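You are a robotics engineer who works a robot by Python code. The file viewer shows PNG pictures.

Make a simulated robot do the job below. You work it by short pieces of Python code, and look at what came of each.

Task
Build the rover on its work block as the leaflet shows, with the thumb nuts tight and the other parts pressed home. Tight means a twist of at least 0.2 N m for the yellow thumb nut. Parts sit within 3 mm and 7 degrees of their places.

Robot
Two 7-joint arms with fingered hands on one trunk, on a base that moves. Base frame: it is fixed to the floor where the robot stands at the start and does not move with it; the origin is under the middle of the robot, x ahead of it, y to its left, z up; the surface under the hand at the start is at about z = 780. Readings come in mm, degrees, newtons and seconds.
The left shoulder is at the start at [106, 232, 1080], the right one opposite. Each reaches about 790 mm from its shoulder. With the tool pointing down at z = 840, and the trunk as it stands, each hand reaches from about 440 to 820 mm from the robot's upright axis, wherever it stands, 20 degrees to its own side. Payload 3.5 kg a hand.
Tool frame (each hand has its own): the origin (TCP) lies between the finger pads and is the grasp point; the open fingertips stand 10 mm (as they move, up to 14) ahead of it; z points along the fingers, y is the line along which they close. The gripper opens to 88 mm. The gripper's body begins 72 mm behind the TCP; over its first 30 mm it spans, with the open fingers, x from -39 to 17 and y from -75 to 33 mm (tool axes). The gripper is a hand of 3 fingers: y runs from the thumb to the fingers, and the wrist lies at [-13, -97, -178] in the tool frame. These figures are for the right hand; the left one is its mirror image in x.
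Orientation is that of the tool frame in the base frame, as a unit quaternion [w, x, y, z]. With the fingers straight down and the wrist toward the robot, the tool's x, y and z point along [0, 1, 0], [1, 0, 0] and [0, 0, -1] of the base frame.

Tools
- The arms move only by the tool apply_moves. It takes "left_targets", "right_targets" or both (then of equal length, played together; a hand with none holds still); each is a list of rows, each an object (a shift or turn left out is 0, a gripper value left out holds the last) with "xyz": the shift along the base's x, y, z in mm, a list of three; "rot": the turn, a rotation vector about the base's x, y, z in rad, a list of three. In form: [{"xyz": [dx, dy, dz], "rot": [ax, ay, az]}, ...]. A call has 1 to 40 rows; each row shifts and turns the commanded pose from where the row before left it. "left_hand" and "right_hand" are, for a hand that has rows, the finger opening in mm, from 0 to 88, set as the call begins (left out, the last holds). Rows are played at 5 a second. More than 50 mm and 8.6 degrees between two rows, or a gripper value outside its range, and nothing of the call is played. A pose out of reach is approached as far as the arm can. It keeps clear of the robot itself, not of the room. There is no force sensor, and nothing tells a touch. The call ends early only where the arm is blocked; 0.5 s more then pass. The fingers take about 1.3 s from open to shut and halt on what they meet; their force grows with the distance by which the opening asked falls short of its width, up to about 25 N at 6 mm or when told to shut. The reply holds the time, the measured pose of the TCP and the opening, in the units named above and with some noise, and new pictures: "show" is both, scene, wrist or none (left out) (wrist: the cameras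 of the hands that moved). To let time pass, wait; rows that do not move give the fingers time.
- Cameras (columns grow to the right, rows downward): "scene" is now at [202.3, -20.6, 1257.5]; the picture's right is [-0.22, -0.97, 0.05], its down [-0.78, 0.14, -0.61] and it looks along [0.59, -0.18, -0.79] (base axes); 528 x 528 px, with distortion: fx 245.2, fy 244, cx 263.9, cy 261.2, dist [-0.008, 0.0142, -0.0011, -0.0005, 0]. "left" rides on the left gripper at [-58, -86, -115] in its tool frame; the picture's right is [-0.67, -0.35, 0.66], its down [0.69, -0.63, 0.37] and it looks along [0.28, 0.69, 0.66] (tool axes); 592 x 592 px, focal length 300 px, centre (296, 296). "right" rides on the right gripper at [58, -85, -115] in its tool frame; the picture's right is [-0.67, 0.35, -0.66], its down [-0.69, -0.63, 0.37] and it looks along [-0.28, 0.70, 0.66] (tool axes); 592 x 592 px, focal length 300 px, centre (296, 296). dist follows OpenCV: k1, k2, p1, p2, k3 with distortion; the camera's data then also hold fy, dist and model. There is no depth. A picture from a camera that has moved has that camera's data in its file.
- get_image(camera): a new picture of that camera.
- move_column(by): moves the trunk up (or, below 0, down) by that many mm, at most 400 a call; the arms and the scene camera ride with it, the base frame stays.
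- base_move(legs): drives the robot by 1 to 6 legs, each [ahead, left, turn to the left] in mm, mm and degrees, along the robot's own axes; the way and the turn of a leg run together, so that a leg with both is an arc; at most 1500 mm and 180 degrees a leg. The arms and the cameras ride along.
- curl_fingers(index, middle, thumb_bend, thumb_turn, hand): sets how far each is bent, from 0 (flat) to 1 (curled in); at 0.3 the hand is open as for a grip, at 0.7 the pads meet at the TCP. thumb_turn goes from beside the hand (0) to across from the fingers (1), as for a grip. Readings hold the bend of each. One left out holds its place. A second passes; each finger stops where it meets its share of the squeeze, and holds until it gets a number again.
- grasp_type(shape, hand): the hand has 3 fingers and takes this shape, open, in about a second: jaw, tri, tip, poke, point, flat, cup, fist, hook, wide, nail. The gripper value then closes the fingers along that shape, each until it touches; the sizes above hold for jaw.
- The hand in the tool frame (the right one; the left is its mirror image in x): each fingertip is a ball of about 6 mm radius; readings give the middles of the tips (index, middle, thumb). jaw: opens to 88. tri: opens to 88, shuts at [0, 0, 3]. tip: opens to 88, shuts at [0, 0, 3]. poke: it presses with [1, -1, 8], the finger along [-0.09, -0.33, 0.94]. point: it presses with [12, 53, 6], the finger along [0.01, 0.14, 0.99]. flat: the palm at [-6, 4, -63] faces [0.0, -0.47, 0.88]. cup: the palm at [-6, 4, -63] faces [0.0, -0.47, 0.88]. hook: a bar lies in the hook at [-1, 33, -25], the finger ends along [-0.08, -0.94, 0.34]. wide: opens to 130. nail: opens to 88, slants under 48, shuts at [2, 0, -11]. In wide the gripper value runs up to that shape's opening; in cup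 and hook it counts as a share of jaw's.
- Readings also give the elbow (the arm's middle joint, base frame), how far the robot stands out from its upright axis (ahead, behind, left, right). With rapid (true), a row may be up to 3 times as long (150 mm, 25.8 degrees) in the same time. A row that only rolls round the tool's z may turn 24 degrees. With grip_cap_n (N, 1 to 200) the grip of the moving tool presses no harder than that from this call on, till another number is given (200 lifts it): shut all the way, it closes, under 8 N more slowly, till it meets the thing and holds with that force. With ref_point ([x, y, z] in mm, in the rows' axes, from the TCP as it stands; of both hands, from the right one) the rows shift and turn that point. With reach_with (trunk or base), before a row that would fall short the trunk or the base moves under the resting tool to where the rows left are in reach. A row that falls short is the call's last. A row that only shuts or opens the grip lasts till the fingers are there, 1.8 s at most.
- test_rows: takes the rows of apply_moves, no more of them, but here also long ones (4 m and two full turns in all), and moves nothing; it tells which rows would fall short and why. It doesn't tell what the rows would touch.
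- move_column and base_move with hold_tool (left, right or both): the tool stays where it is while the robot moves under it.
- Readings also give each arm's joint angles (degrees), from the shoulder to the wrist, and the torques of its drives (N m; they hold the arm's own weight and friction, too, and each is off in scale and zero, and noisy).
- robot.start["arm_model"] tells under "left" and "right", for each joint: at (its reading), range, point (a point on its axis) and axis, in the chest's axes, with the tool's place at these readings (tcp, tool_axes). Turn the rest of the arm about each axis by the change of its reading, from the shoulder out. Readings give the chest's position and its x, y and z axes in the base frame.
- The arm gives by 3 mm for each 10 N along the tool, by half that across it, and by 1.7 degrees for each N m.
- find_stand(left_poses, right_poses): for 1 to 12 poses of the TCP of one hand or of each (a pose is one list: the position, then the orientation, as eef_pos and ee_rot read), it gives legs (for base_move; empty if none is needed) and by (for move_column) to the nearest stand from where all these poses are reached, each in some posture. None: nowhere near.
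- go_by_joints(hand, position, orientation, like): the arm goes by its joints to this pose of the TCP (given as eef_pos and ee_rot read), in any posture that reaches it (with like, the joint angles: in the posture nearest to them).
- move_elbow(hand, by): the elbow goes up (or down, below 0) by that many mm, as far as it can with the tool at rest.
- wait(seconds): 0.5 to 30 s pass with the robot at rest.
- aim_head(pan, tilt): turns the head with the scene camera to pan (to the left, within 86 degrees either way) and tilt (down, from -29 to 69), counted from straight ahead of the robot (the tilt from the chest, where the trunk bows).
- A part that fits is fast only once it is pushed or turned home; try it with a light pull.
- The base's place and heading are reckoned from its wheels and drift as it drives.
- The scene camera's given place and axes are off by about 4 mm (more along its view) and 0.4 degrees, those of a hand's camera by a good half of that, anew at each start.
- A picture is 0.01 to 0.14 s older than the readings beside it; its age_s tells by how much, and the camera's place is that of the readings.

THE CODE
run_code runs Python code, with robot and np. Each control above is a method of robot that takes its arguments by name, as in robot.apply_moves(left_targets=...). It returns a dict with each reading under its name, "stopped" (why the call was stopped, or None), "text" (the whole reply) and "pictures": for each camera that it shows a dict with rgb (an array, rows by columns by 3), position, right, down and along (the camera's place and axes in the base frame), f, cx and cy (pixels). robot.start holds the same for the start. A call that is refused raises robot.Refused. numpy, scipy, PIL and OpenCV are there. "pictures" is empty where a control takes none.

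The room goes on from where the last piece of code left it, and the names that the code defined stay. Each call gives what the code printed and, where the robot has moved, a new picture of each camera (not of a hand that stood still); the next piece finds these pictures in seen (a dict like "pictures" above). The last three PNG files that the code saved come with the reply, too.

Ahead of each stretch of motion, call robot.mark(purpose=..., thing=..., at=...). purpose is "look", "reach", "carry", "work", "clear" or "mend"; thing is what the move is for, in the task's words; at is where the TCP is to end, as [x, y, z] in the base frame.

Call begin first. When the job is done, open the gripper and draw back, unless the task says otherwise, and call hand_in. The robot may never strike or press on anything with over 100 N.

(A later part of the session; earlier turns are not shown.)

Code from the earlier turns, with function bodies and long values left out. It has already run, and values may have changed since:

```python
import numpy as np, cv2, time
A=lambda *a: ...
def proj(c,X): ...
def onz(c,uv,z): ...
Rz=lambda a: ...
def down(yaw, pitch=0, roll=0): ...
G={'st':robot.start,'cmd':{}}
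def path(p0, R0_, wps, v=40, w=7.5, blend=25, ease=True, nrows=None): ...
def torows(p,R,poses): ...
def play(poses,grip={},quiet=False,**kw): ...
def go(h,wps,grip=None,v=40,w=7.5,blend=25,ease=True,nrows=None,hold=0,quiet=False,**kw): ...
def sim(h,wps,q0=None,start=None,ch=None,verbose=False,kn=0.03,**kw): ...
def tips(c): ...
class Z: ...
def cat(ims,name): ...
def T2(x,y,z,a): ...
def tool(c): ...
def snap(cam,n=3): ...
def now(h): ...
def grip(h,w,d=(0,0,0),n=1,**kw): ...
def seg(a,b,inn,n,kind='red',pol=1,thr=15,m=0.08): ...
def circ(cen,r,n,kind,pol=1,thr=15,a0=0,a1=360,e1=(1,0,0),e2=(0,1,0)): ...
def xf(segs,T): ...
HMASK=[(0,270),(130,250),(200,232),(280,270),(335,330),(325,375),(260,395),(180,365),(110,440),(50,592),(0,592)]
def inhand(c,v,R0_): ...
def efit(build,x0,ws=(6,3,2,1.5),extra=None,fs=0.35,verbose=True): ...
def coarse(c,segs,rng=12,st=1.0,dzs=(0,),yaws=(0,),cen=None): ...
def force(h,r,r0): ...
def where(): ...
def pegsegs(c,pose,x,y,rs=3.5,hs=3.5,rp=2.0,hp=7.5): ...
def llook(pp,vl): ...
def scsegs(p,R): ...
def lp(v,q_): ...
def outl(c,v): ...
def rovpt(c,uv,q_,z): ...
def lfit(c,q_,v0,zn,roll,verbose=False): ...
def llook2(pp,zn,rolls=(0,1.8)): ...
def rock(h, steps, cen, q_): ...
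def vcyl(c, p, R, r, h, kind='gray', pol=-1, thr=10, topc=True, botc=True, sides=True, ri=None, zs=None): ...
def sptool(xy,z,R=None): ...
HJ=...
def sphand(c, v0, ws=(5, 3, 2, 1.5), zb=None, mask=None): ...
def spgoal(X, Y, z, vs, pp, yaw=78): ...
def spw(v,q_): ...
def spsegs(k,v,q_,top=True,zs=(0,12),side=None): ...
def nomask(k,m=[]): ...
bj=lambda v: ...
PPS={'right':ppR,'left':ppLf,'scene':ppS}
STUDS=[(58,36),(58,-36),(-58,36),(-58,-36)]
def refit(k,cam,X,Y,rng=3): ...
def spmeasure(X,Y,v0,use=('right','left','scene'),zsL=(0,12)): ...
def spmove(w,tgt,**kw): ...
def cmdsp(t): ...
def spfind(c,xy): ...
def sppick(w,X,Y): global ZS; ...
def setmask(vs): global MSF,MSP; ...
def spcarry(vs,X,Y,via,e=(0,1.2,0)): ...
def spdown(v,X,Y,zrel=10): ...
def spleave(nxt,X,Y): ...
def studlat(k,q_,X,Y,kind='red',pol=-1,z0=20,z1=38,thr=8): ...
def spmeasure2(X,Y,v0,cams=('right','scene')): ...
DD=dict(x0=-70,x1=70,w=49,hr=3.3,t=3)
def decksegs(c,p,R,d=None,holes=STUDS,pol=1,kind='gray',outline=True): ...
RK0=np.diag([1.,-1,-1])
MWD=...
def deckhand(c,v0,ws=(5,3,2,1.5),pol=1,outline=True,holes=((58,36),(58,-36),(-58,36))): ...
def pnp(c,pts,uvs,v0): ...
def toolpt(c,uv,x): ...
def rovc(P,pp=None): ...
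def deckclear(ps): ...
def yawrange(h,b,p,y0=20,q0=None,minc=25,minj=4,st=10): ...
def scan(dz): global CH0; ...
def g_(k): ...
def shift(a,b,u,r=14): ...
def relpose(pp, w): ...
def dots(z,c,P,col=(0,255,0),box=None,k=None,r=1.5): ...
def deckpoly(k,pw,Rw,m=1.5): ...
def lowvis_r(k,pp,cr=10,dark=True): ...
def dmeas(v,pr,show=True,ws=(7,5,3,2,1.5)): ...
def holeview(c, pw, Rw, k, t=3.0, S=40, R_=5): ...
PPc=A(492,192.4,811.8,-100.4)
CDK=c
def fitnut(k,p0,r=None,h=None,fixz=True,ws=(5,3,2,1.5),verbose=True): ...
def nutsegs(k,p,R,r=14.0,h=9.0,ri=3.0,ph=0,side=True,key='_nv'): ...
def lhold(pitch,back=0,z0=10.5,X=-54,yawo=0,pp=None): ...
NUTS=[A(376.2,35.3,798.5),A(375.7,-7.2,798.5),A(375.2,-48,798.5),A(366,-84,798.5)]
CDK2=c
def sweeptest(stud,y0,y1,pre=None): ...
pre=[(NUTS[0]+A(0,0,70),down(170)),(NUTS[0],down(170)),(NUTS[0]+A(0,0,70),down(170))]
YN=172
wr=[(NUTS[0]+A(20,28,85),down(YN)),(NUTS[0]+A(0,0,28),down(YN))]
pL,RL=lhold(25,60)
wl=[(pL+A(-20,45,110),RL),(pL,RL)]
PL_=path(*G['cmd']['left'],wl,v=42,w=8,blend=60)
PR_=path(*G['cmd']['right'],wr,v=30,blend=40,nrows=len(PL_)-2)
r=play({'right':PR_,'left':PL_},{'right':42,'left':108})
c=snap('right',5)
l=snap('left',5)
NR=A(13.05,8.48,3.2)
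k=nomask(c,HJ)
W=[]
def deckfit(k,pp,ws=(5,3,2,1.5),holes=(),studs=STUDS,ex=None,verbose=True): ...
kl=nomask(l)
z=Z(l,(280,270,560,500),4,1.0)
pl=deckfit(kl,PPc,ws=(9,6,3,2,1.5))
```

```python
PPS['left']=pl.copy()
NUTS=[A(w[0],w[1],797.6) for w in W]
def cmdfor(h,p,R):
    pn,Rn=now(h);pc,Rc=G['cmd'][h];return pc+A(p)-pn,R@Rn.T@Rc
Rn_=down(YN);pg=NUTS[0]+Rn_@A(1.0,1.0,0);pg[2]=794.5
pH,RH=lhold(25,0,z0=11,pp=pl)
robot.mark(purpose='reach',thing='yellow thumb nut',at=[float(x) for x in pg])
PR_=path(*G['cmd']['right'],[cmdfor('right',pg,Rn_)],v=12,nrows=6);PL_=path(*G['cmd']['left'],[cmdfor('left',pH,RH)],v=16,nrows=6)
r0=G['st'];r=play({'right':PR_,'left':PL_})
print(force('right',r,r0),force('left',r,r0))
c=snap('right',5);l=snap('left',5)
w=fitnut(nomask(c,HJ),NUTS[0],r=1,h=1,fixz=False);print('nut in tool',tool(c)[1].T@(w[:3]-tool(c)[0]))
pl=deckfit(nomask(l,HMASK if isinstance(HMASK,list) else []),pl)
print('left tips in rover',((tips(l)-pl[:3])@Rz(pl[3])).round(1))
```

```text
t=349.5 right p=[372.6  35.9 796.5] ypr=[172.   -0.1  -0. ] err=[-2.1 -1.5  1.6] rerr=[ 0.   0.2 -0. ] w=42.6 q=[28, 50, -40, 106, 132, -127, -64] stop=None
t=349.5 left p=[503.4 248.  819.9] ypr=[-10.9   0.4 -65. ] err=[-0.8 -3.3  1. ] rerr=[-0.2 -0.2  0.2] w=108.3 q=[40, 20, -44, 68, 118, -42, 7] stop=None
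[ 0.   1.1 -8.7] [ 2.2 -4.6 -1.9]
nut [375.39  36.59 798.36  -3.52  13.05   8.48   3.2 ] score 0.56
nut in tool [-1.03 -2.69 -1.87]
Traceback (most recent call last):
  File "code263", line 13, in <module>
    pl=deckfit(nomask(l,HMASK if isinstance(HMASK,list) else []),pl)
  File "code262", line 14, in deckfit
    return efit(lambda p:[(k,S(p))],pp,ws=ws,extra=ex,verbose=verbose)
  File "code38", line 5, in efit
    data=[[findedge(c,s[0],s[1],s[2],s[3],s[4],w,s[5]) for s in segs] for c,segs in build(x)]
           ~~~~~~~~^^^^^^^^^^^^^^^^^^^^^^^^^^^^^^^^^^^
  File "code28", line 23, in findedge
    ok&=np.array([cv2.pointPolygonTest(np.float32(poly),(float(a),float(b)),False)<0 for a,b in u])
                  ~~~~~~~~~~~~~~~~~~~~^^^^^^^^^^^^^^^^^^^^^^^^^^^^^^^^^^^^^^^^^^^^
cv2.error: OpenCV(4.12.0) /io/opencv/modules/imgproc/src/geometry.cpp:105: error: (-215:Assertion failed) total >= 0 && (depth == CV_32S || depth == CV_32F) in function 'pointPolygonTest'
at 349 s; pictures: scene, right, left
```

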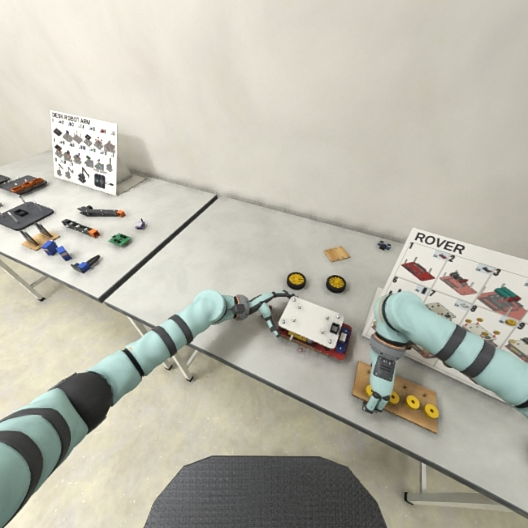

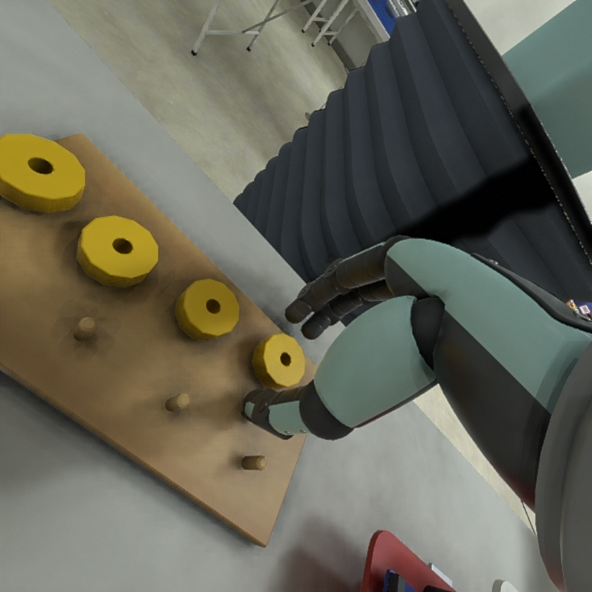

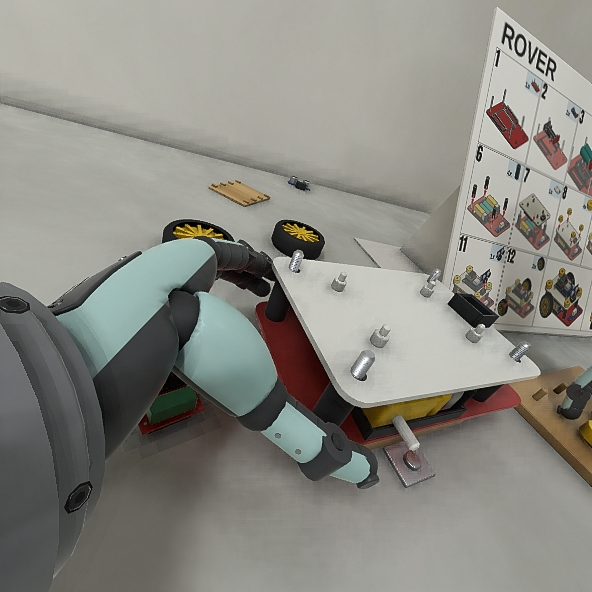

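```python
print(HMASK)
pl=deckfit(nomask(l,[HMASK]),pl)
print('left tips in rover',((tips(l)-pl[:3])@Rz(pl[3])).round(1))
z=Z(l,(220,220,440,500),4,1.3)
for x,y in STUDS:
    dots(z,l,circ(rovc((x,y,44),pl),2.9,12,'gray')[0],(255,0,0),box=(220,220),k=4)
    dots(z,l,circ(rovc((x,y,0),pl),6.75,12,'gray')[0],(255,255,0),box=(220,220),k=4)
dots(z,l,tips(l),box=(220,220),k=4,r=3)
z.save('a.png')
```

```text
[(0, 270), (130, 250), (200, 232), (280, 270), (335, 330), (325, 375), (260, 395), (180, 365), (110, 440), (50, 592), (0, 592)]
fit [ 494.48  193.36  808.85 -101.13] n 41 / 64 med 0.07 sd [0.05 0.27 0.09 0.07]
left tips in rover [[-57.1  58.7  17.3]
 [-61.1  58.7   4.4]
 [-58.7 -62.4  12.3]]
at 349 s; pictures: a.png
```

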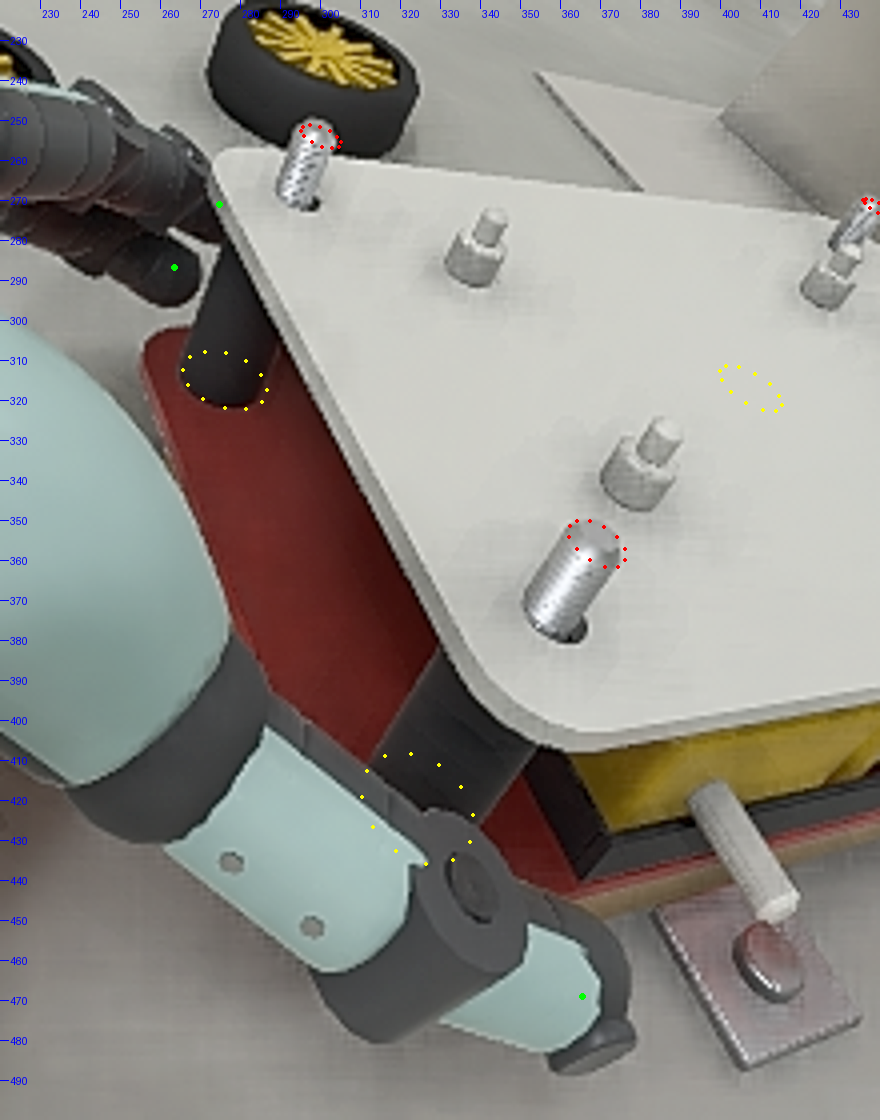

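```python
pc,Rc=G['cmd']['right'];lc,Lc=G['cmd']['left']
r=play({'right':[(pc+Rc@A(0.7,-2.4,0)+A(0,0,2.4),Rc)],'left':[(lc+Rz(pl[3])@A(0,1.9,0),Lc)]})
r0=r
r=play({'right':[G['cmd']['right']]*2,'left':[G['cmd']['left']]*2},{'right':14,'left':74},grip_cap_n=200)
print(r['right_fingertips'],r['left_fingertips'],force('right',r,r0),force('left',r,r0))
c=snap('right',5);l=snap('left',5)
pl=deckfit(nomask(l,[HMASK]),pl)
print('left tips in rover',((tips(l)-pl[:3])@Rz(pl[3])).round(1))
Z(c,(230,290,350,430),7,1.3).save('a.png')
```

```text
t=350.7 right p=[375.5  33.4 796.9] ypr=[172.    0.1  -0. ] err=[-1.5 -3.  -0.4] rerr=[0.1 0.3 0. ] w=42.2 q=[28, 51, -40, 106, 133, -127, -64] stop=None
t=350.7 left p=[504.3 249.4 819.7] ypr=[-10.8   0.3 -65. ] err=[-1.8 -1.6  0.8] rerr=[-0.2 -0.2  0.2] w=108.3 q=[40, 19, -44, 68, 118, -43, 6] stop=None
t=352.6 right p=[375.2  33.8 796.9] ypr=[172.    0.1  -0. ] err=[-1.7 -2.6 -0.3] rerr=[0.1 0.3 0. ] w=18.2 q=[28, 51, -40, 106, 133, -127, -64] stop=None
t=352.6 left p=[505.  251.3 821. ] ypr=[-11.    0.6 -65. ] err=[-1.1  0.3  2. ] rerr=[-0.2 -0.5  0.1] w=79.6 q=[40, 19, -44, 68, 118, -43, 6] stop=None
[[5.1, 15.5, 2.8], [-8.2, 13.5, 1.7], [3.9, -11.2, 1.7]] [[-4.1, 45.1, 2.9], [8.8, 47.5, 3.6], [-0.2, -47.5, 1.2]] [-0.1 -0.5  0.3] [ 1.3 -2.6 -3.4]
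fit [493.57 193.3  809.19 -99.92] n 43 / 64 med 0.12 sd [0.05 0.14 0.09 0.06]
left tips in rover [[-53.9  46.2  14.7]
 [-58.6  48.8   2.8]
 [-58.8 -46.3  10.9]]
at 353 s; pictures: scene, right, left, a.png
```

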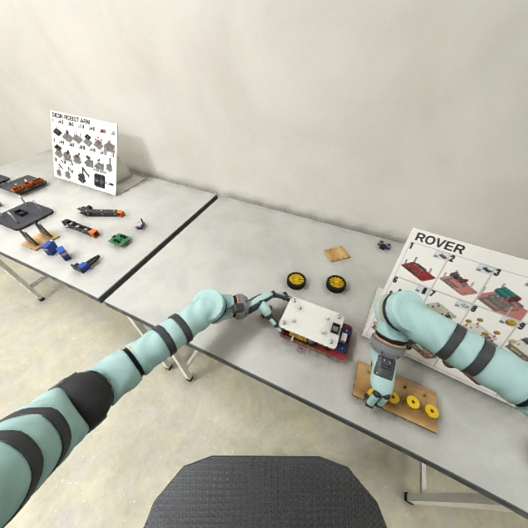

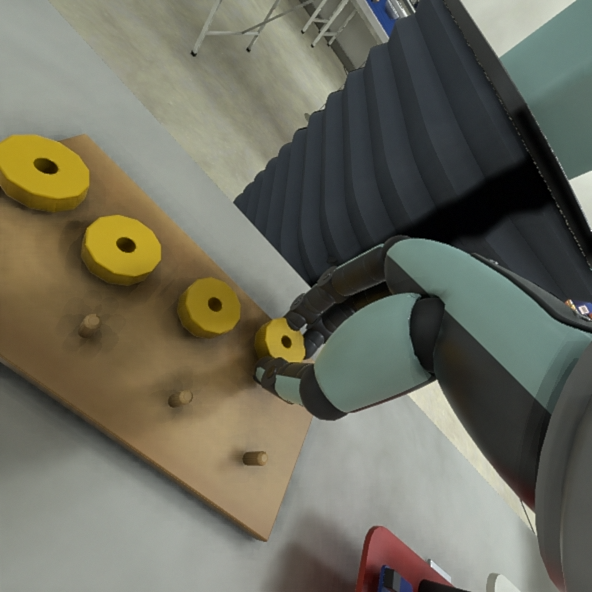

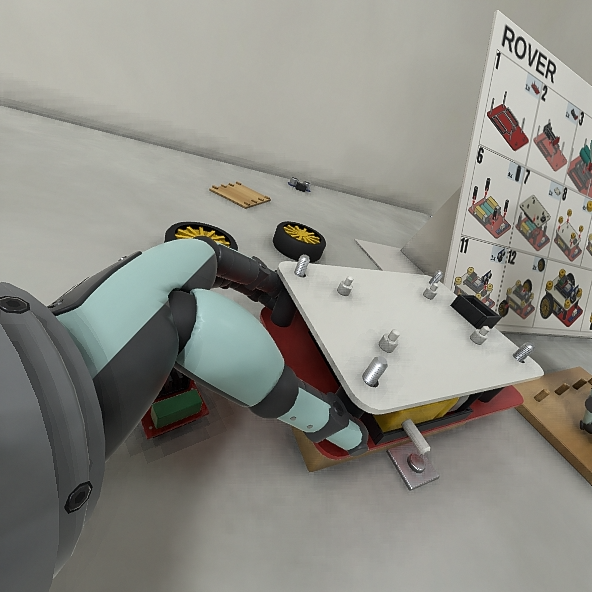

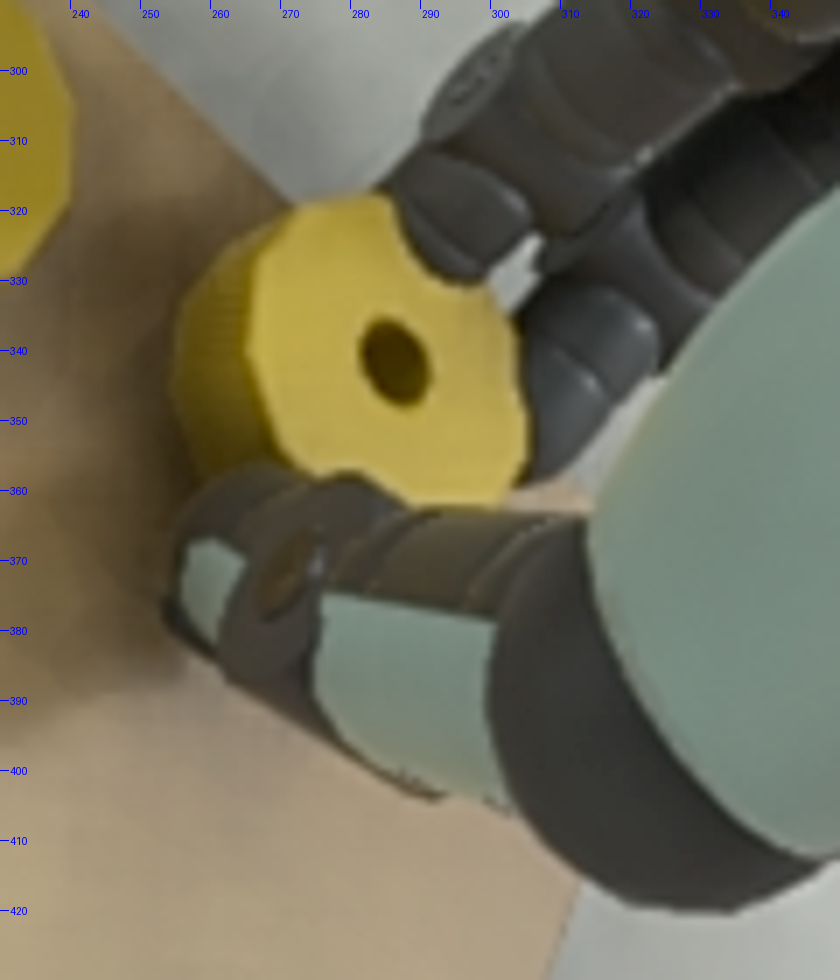

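```python
def nuthand(c,v0,mask,ws=(4,3,2,1.5),prior=(0,0,0),verbose=True):
    k=nomask(c,mask);best_=None
    for dph in (0,10,20):
        def b(w):
            p,R=inhand(k,np.r_[w[:5],0],RK0);return [(k,nutsegs(k,p,R,NR[0],NR[1],NR[2],w[5]))]
        w=efit(b,A(*v0[:5],v0[5]+dph),ws=ws,extra=lambda w:np.r_[(w[2]-v0[2])*prior[0],(w[3:5]-A(v0[3:5]))*prior[1]],verbose=False)
        e,n,ok=G['E'][0];res=np.abs(((proj(k,np.vstack([s_[0] for s_ in b(w)[0][1]]))-e)*n).sum(1))
        sc=np.minimum(np.where(ok,res,1),1).mean()
        if best_ is None or sc<best_[0]: best_=(sc,w,ok.sum(),b(w)[0][1])
    if verbose: print('nut in hand',best_[1].round(2),'score',round(best_[0],2),'n',best_[2])
    G['segs']=best_[3];return best_[1]
M1=[[(284,316),(290,328),(300,333),(312,318),(295,305)],[(250,358),(280,355),(292,361),(320,360),(320,420),(250,400)]]
p,R=tool(c)
for zz in (-4,0,2):
    o=R.T@(onz(c,(286.5,342),p[2]-zz)-p);print(o)
    w=nuthand(c,A(*o,0,0,0),M1,prior=(0.02,0.02))
z=Z(c,(240,300,330,390),10,1.3)
for s_ in G['segs']:
    if s_[5]<1e8: dots(z,c,s_[0],(255,0,0),box=(240,300),k=10,r=2)
for t in tips(c):
    d=t-c['position'];d/=np.linalg.norm(d);e1=np.cross(d,(0,0,1));e1/=np.linalg.norm(e1);e2=np.cross(d,e1)
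    dots(z,c,circ(t,6,30,'gray',e1=e1,e2=e2)[0],box=(240,300),k=10)
z.save('a.png')
print(G['st']['right_bend'])
```

```text
[ 3.89  3.5  -4.  ]
nut in hand [ 2.8   5.24 -1.85  3.25 -0.82  8.34] score 0.61 n 39
[1.88 6.71 0.01]
nut in hand [ 2.7   5.41 -1.64  3.13 -0.98  8.2 ] score 0.61 n 39
[0.87 8.32 2.01]
nut in hand [ 2.73  5.38 -1.68  3.13 -0.91  8.36] score 0.61 n 39
[0.61, 0.65, 0.63, 0.99]
at 353 s; pictures: a.png
```

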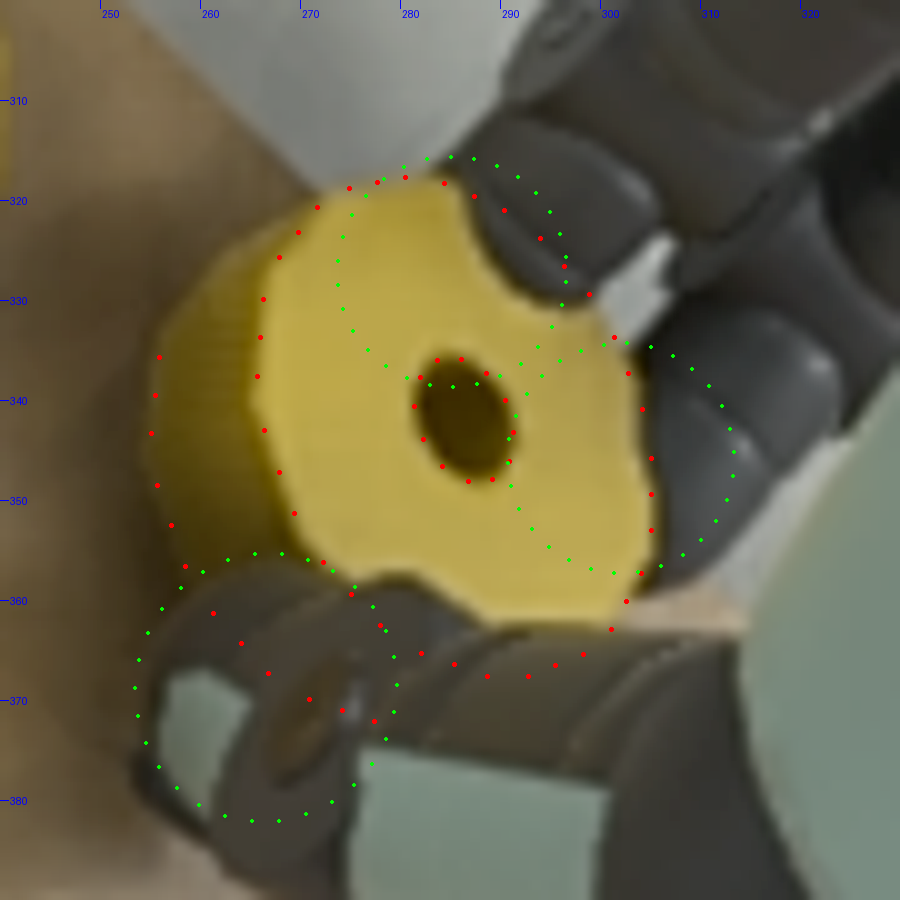

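```python
robot.mark(purpose='mend',thing='yellow thumb nut',at=[float(x) for x in now('right')[0]])
r=grip('right',40,n=1)
c=snap('right',5)
p,R=tool(c)
w=nuthand(c,A(2.7,5.4,-1.7,0,0,8),HJ,ws=(8,5,3,2,1.5),prior=(0.3,0.1))
print(force('right',r,r0))
```

```text
t=354.1 right p=[375.3  33.8 797. ] ypr=[172.    0.1  -0. ] err=[-1.6 -2.7 -0.2] rerr=[0.1 0.3 0. ] w=40.4 q=[28, 51, -40, 106, 133, -127, -64] stop=None
tips [[4.6, 26.5, 3.5], [-9.0, 25.7, 2.7], [0.9, -27.4, 1.3]]
nut in hand [ 2.13  5.26 -0.97  0.32  0.12  7.16] score 0.51 n 47
[ 0.1 -0.3  0.5]
at 354 s; pictures: scene, right
```

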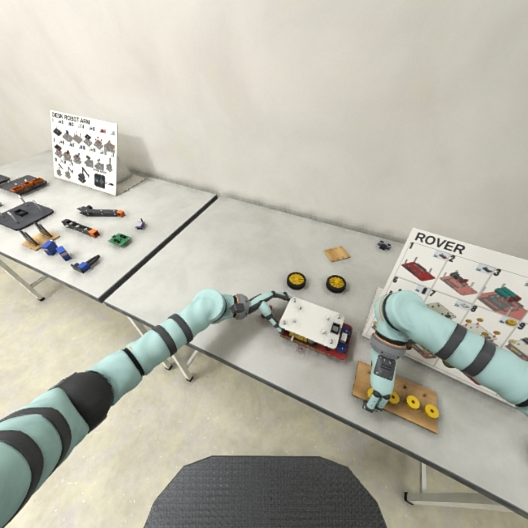

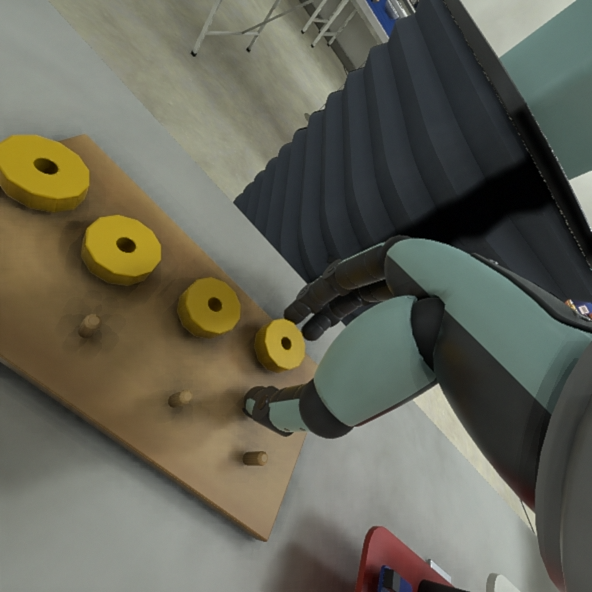

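```python
pc,Rc=G['cmd']['right']
r=play({'right':[(pc+Rc@A(3.6,5.0,0)+A(0,0,-0.3),Rc)]})
r0=r
r=grip('right',12,n=1,grip_cap_n=8)
print(force('right',r,r0))
c=snap('right',5)
M2=[[(283,314),(288,324),(300,330),(318,345),(330,330),(300,300)],[(245,372),(275,368),(292,372),(320,368),(320,425),(245,410)]]
w=nuthand(c,A(-1.5,0,-1.3,0,0,7),M2,ws=(6,4,3,2,1.5),prior=(0.1,0.05))
def shownut(c,box=(240,305,330,395)):
    z=Z(c,box,10,1.3)
    for s_ in G['segs']:
        if s_[5]<1e8: dots(z,c,s_[0],(255,0,0),box=box,k=10,r=2)
    for t in tips(c):
        d=t-c['position'];d/=np.linalg.norm(d);e1=np.cross(d,(0,0,1));e1/=np.linalg.norm(e1);e2=np.cross(d,e1)
        dots(z,c,circ(t,6,30,'gray',e1=e1,e2=e2)[0],box=box,k=10)
    return z
shownut(c).save('a.png')
print(np.linalg.norm(A(r['right_fingertips'])[:,:2]-w[:2],axis=1))
```

```text
t=354.7 right p=[371.2  32.5 796.5] ypr=[172.  -0.   0.] err=[-0.4 -1.  -0.5] rerr=[0.  0.2 0.1] w=40.4 q=[28, 51, -40, 106, 132, -127, -64] stop=None
t=356.0 right p=[371.1  32.1 796.4] ypr=[172.   0.   0.] err=[-0.5 -1.4 -0.5] rerr=[0.  0.3 0.1] w=21.5 q=[28, 51, -40, 106, 132, -127, -64] stop=None
tips [[6.5, 16.4, 2.7], [-9.2, 14.7, 1.8], [0.1, -15.9, 1.8]]
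[ 0.5 -0.1  0.1]
nut in hand [-0.32  1.63 -2.37  1.29  0.16 43.49] score 0.51 n 47
[16.27 15.8  17.53]
at 356 s; pictures: scene, right, a.png
```

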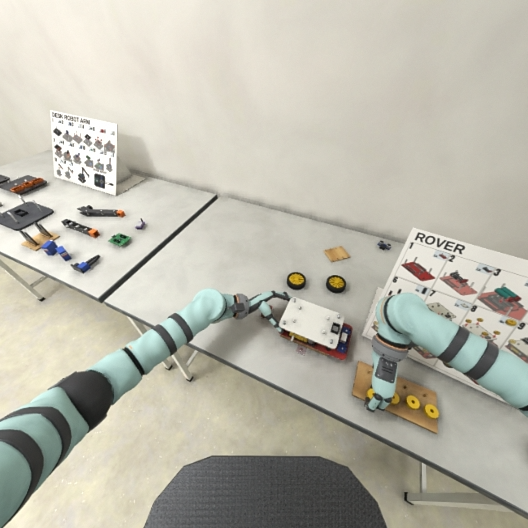

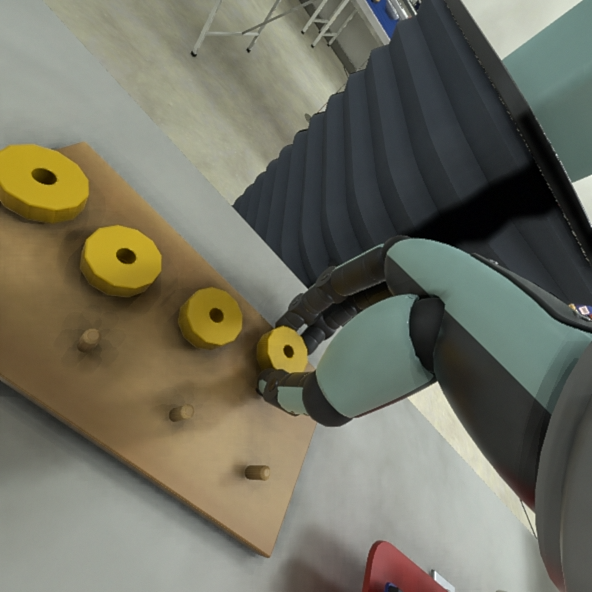

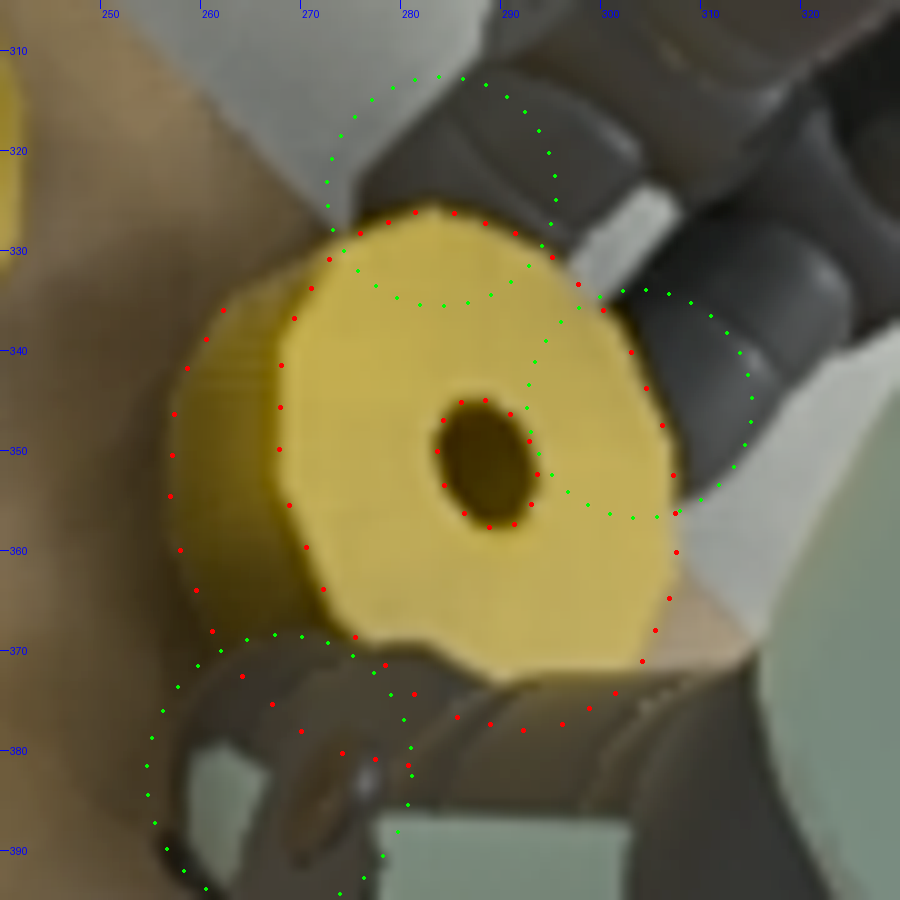

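```python
VN=w.copy();VN[5]%=30
def nutpose(c,w): return inhand(c,np.r_[w[:5],0],RK0)
ST=(58,-36);Y0=182
ptop=rovc((*ST,44+6+12));Rt=down(Y0);pt=ptop-Rt@VN[:3]
pc,Rc=G['cmd']['right'];pc2,Rc2=cmdfor('right',pt,Rt)
wr=[(pc+A(0,0,30),Rc),(pc*0.6*A(1,1,0)+pc2*0.4*A(1,1,0)+A(0,0,884),None),(pc2+A(0,0,8),Rc2),(pc2,Rc2)]
sim('right',wr,blend=25)
robot.mark(purpose='carry',thing='yellow thumb nut',at=[float(x) for x in pt])
r=go('right',wr,v=26,blend=22)
print(r['right_fingertips'])
c=snap('right',5);l=snap('left',5)
w=nuthand(c,VN,M2,ws=(4,3,2,1.5),prior=(0.3,0.05))
shownut(c).save('a.png')
```

```text
sim right rows 7 ok True clear leaf/wall/table [ 95. 402.  78.] jointmargin 16 q [  63.   43.  -63.   87.  147. -123.  -69.] elbow [ 417.  -97. 1086.]
t=358.5 right p=[446.9 142.5 872. ] ypr=[-178.2   -0.1   -0.3] err=[-1.3 -0.5  0.1] rerr=[ 0.3  0.2 -0.1] w=19.4 q=[57, 39, -52, 88, 148, -136, -59] stop=None
[[4.9, 14.8, 3.6], [-8.9, 13.6, 2.1], [0.1, -15.9, 1.8]]
nut in hand [-0.69  1.65 -1.41  1.27  0.71 13.53] score 0.54 n 47
at 358 s; pictures: scene, right, a.png
```

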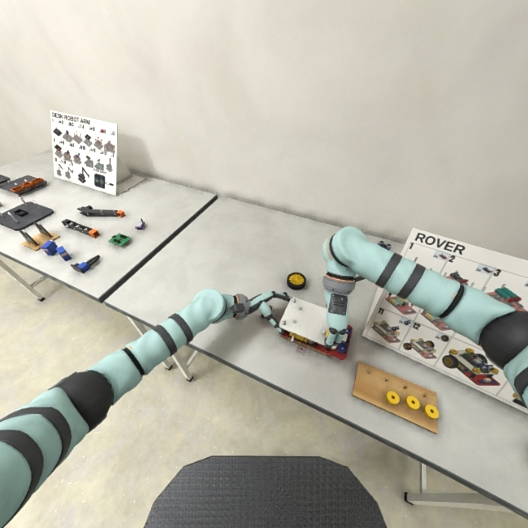

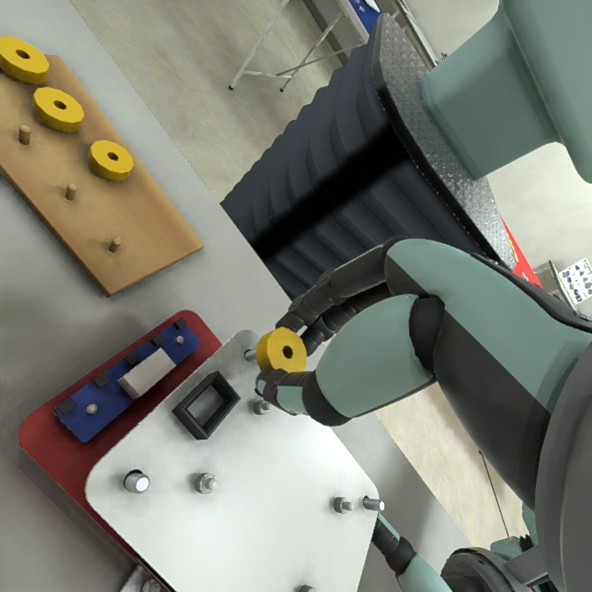

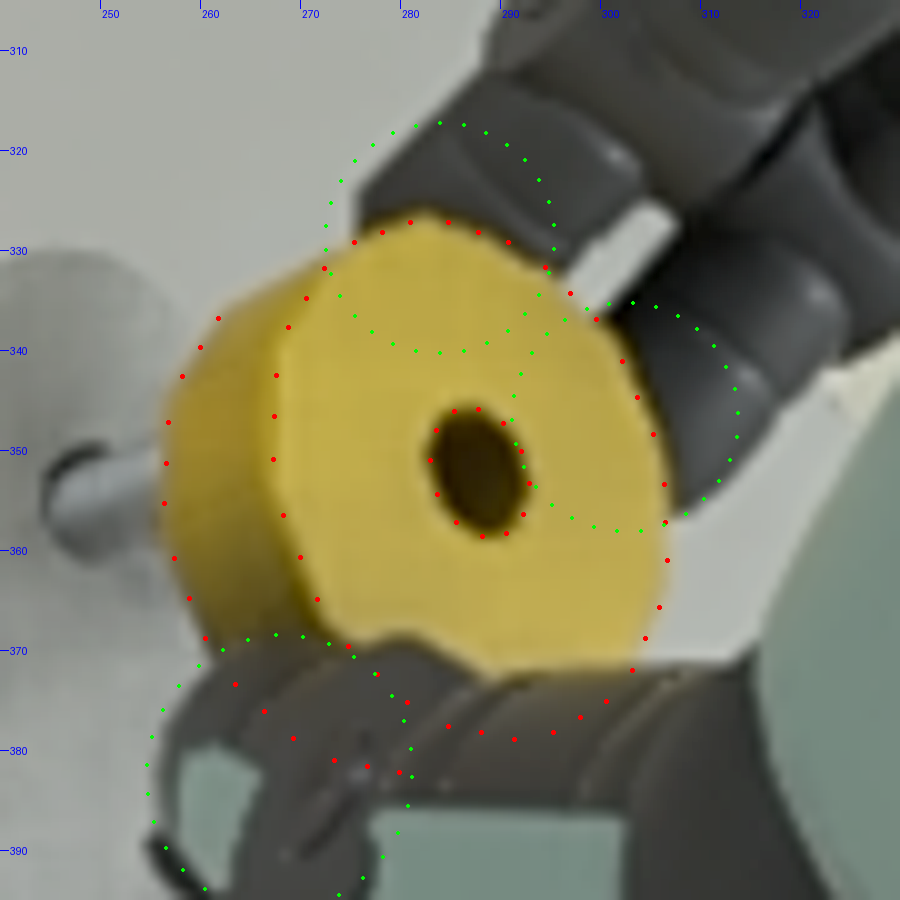

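```python
HR=[[(225,385),(255,365),(280,325),(300,290),(390,235),(592,330),(592,592),(520,520),(440,385),(340,430),(300,418),(255,400)]]
pr=deckfit(nomask(c,HR),PPc,ws=(5,3,2,1.5))
pl=deckfit(nomask(l,[HMASK]),pl)
pn_,Rn_=nutpose(c,w);print('right: nut top in rover',Rz(-pr[3])@(pn_-pr[:3]))
bx=(470,270,570,380);z=Z(l,bx,9,1.2)
loc=Rz(-pr[3])@(pn_-pr[:3])
dots(z,l,circ(rovc(loc,pl),13,24,'gray')[0],(255,0,0),box=bx,k=9);dots(z,l,circ(rovc(loc-A(0,0,8.5),pl),13,24,'gray')[0],(255,0,0),box=bx,k=9)
dots(z,l,circ(rovc((*ST,44),pl),2.9,12,'gray')[0],box=bx,k=9);dots(z,l,circ(rovc((*ST,33.8),pl),2.9,12,'gray')[0],box=bx,k=9)
bx=(60,310,400,592);z2=Z(c,bx,3,1.0)
for s_ in G['segs'](pr) if False else []: pass
for x,y in STUDS:
    dots(z2,c,circ(rovc((x,y,44),pr),2.9,12,'gray')[0],(255,0,0),box=bx,k=3,r=1);dots(z2,c,circ(rovc((x,y,33.8),pr),3.2,12,'gray')[0],(0,255,0),box=bx,k=3,r=1)
cat([z.im,z2.im],'a.png')
```

```text
fit [489.99 185.95 814.88 -99.28] n 16 / 64 med 0.1 sd [0.09 0.74 0.52 0.34]
fit [491.73 191.34 809.43 -99.62] n 39 / 64 med 0.08 sd [0.05 0.14 0.09 0.06]
right: nut top in rover [ 49.47 -37.26  58.52]
at 358 s; pictures: a.png
```

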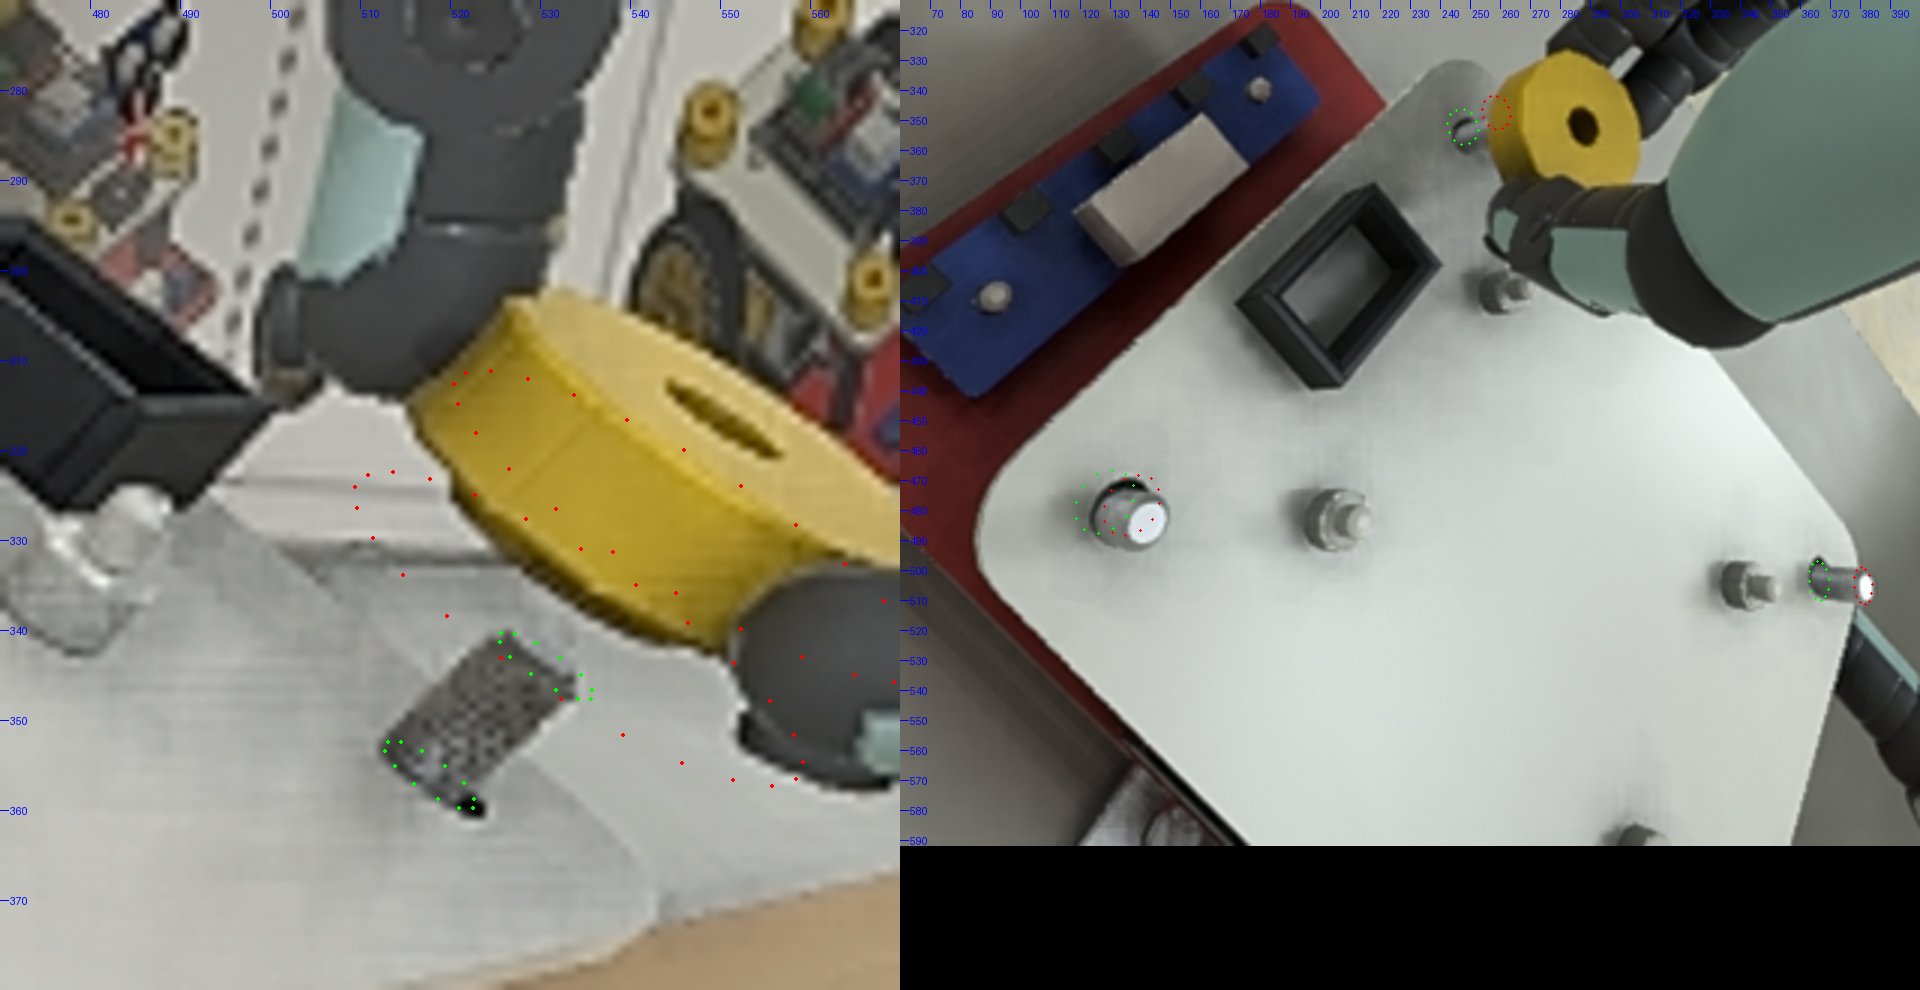

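```python
ZT=33.8
SK=dict(x0=45.,x1=66.,w=13.,h=9.,t=2.5)
PG=dict(xf=37.,xr=-39.,y=21.,r=3.6,h=5.,rp=1.8,hp=11.)
def deckmodel(k,p,sk=None,pg=None,socket=True,pegs=True,studs=STUDS,outline=True,lock=None):
    sk=sk or SK;pg=pg or PG
    cam=Rz(-p[3])@(k['position']-p[:3]);cam=k.setdefault('_dcam',cam)
    x0,x1,w=DD['x0'],DD['x1'],DD['w'];o=[]
    if outline:
        for a,b_,inn,vis in (((x1,-w+10),(x1,w-10),(-1,0,0),cam[0]>x1),((x0,-w+10),(x0,w-10),(1,0,0),cam[0]<x0),((x0+10,w),(x1-10,w),(0,-1,0),cam[1]>w),((x0+10,-w),(x1-10,-w),(0,1,0),cam[1]<-w)):
            z=ZT-3 if vis else ZT;o.append(seg((*a,z),(*b_,z),inn,16,'gray',1,10))
    if socket:
        a0,a1,b1,h=sk['x0'],sk['x1'],sk['w'],sk['h']
        for a,b_,inn,vis in (((a1,-b1),(a1,b1),(-1,0,0),cam[0]>a1),((a0,-b1),(a0,b1),(1,0,0),cam[0]<a0),((a0,b1),(a1,b1),(0,-1,0),cam[1]>b1),((a0,-b1),(a1,-b1),(0,1,0),cam[1]<-b1)):
            z=ZT if vis else ZT+h;o.append(seg((*a,z),(*b_,z),inn,7,'gray',-1,25,m=0.12))
        for sx,xx in ((-1,a0),(1,a1)):
            for sy in (-1,1):
                vx=(cam[0]-xx)*sx>0;vy=(cam[1]-sy*b1)*sy>0
                if vx!=vy: o.append(seg((xx,sy*b1,ZT),(xx,sy*b1,ZT+h),(-sx*(not vx),-sy*(not vy),0),3,'gray',-1,25,m=0.25))
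    return xf(o,T2(*p))
def dfit(k,pp,mask=(),ws=(4,3,2,1.5),ex=None,rng=0,verbose=True,**kw):
    k=nomask(k,list(mask));k.pop('_dcam',None);pp=A(pp)
    if rng:
        d,a,s_=coarse(k,deckmodel(k,pp,**kw),rng,1.0,(0,),(-1,0,1),pp[:3]);pp=pp+np.r_[d,a]
    p=efit(lambda p:[(k,deckmodel(k,p,**kw))],pp,ws=ws,extra=ex,verbose=verbose);G['segs']=deckmodel(k,p,**kw);return p
# joint fit of socket size over several views
views=[(nomask(CDK,MWD),A(491.9,191.83,812.11,-100.54)),(nomask(CDK2,MWD),A(491.9,191.83,812.11,-100.54)),(nomask(l,[HMASK]),pl),(nomask(c,HR),A(491.5,190,812,-99.3))]
P0=[]
for k,p in views:
    k.pop('_dcam',None);P0.append(dfit(k,p,k['mask'],socket=False,rng=4))
ims=[]
for (k,_),p in zip(views,P0):
    u=proj(k,rovc((55,0,38),p)).round().astype(int);bx=(u[0]-45,u[1]-45,u[0]+45,u[1]+45);z=Z(k,bx,5,1.3)
    for s_ in deckmodel(k,p): dots(z,k,s_[0],(255,0,0),box=bx,k=5)
    ims.append(z.im)
cat(ims,'a.png')
```

```text
fit [ 491.08  191.86  811.63 -100.57] n 42 / 64 med 0.08 sd [0.04 0.03 0.06 0.04]
fit [ 489.9   192.71  811.33 -100.44] n 46 / 64 med 0.07 sd [0.05 0.04 0.08 0.06]
fit [491.73 191.34 809.43 -99.62] n 39 / 64 med 0.08 sd [0.05 0.14 0.09 0.06]
fit [488.87 188.59 812.85 -98.97] n 35 / 64 med 0.15 sd [0.05 0.05 0.09 0.07]
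at 358 s; pictures: a.png
```

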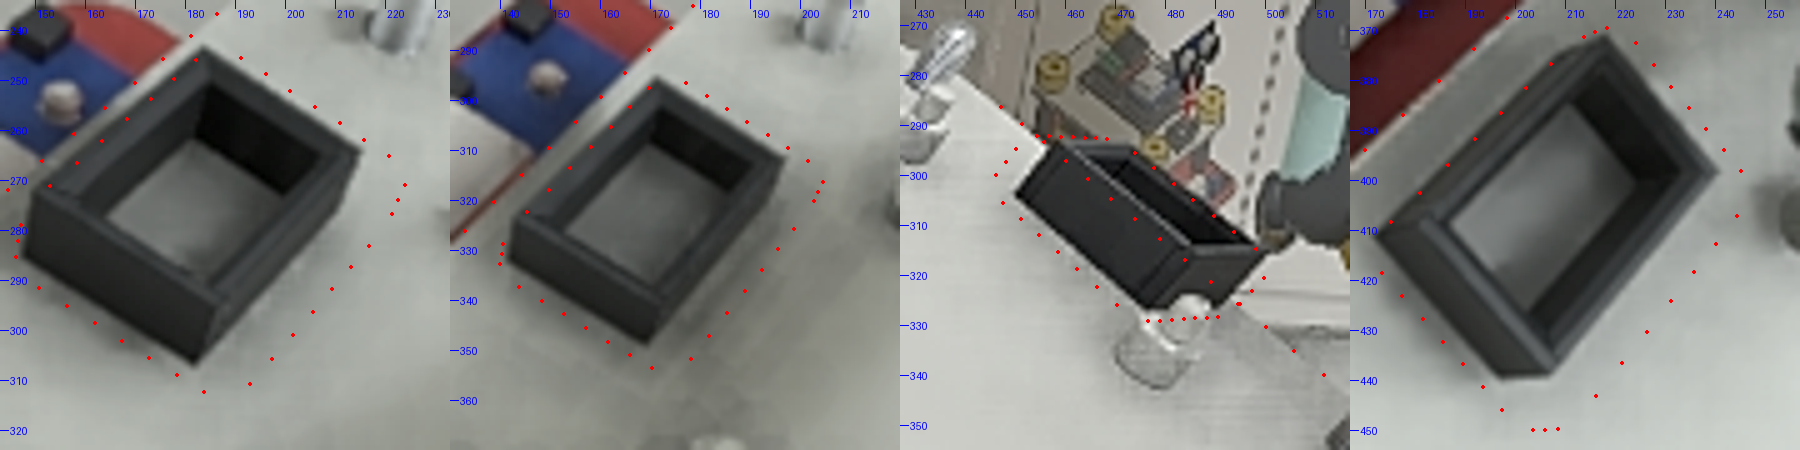

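```python
def bb(x):
    sk=dict(SK,x0=x[0],x1=x[1],w=x[2],h=x[3])
    return [(k,deckmodel(k,x[4+4*i:8+4*i],sk)) for i,(k,_) in enumerate(views)]
x=efit(bb,np.r_[49.5,67,12,8.5,np.concatenate(P0)],ws=(4,3,2,1.5))
SK.update(x0=x[0],x1=x[1],w=x[2],h=x[3]);P0=[x[4+4*i:8+4*i] for i in range(4)]
ims=[]
for (k,_),p in zip(views,P0):
    u=proj(k,rovc((55,0,38),p)).round().astype(int);bx=(u[0]-45,u[1]-45,u[0]+45,u[1]+45);z=Z(k,bx,5,1.3)
    for s_ in deckmodel(k,p): dots(z,k,s_[0],(255,0,0),box=bx,k=5)
    ims.append(z.im)
cat(ims,'a.png')
pl,pr=P0[2],P0[3]
ims=[]
for k,p in ((c,pr),(l,pl)):
  for st in STUDS:
    u=proj(k,rovc((*st,39),p)).round().astype(int);bx=(u[0]-20,u[1]-20,u[0]+20,u[1]+20)
    if min(bx)<0 or max(bx)>591: continue
    z=Z(k,bx,7,1.1)
    dots(z,k,circ(rovc((*st,44),p),2.9,16,'gray')[0],(255,0,0),box=bx,k=7,r=1);dots(z,k,circ(rovc((*st,ZT),p),3.2,16,'gray')[0],box=bx,k=7,r=1);ims.append(z.im)
cat(ims,'b.png')
```

```text
fit [  49.36   66.42   11.43    9.47  491.08  191.83  811.65 -100.54  489.9   192.72  811.31 -100.43  491.75  191.38  809.42  -99.59  488.96  188.65
  812.74  -98.8 ] n 291 / 392 med 0.08 sd [0.04 0.04 0.03 0.06 0.04 0.03 0.05 0.04 0.05 0.03 0.08 0.05 0.04 0.13 0.07 0.05 0.07 0.05 0.1  0.06]
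at 358 s; pictures: a.png, b.png
```

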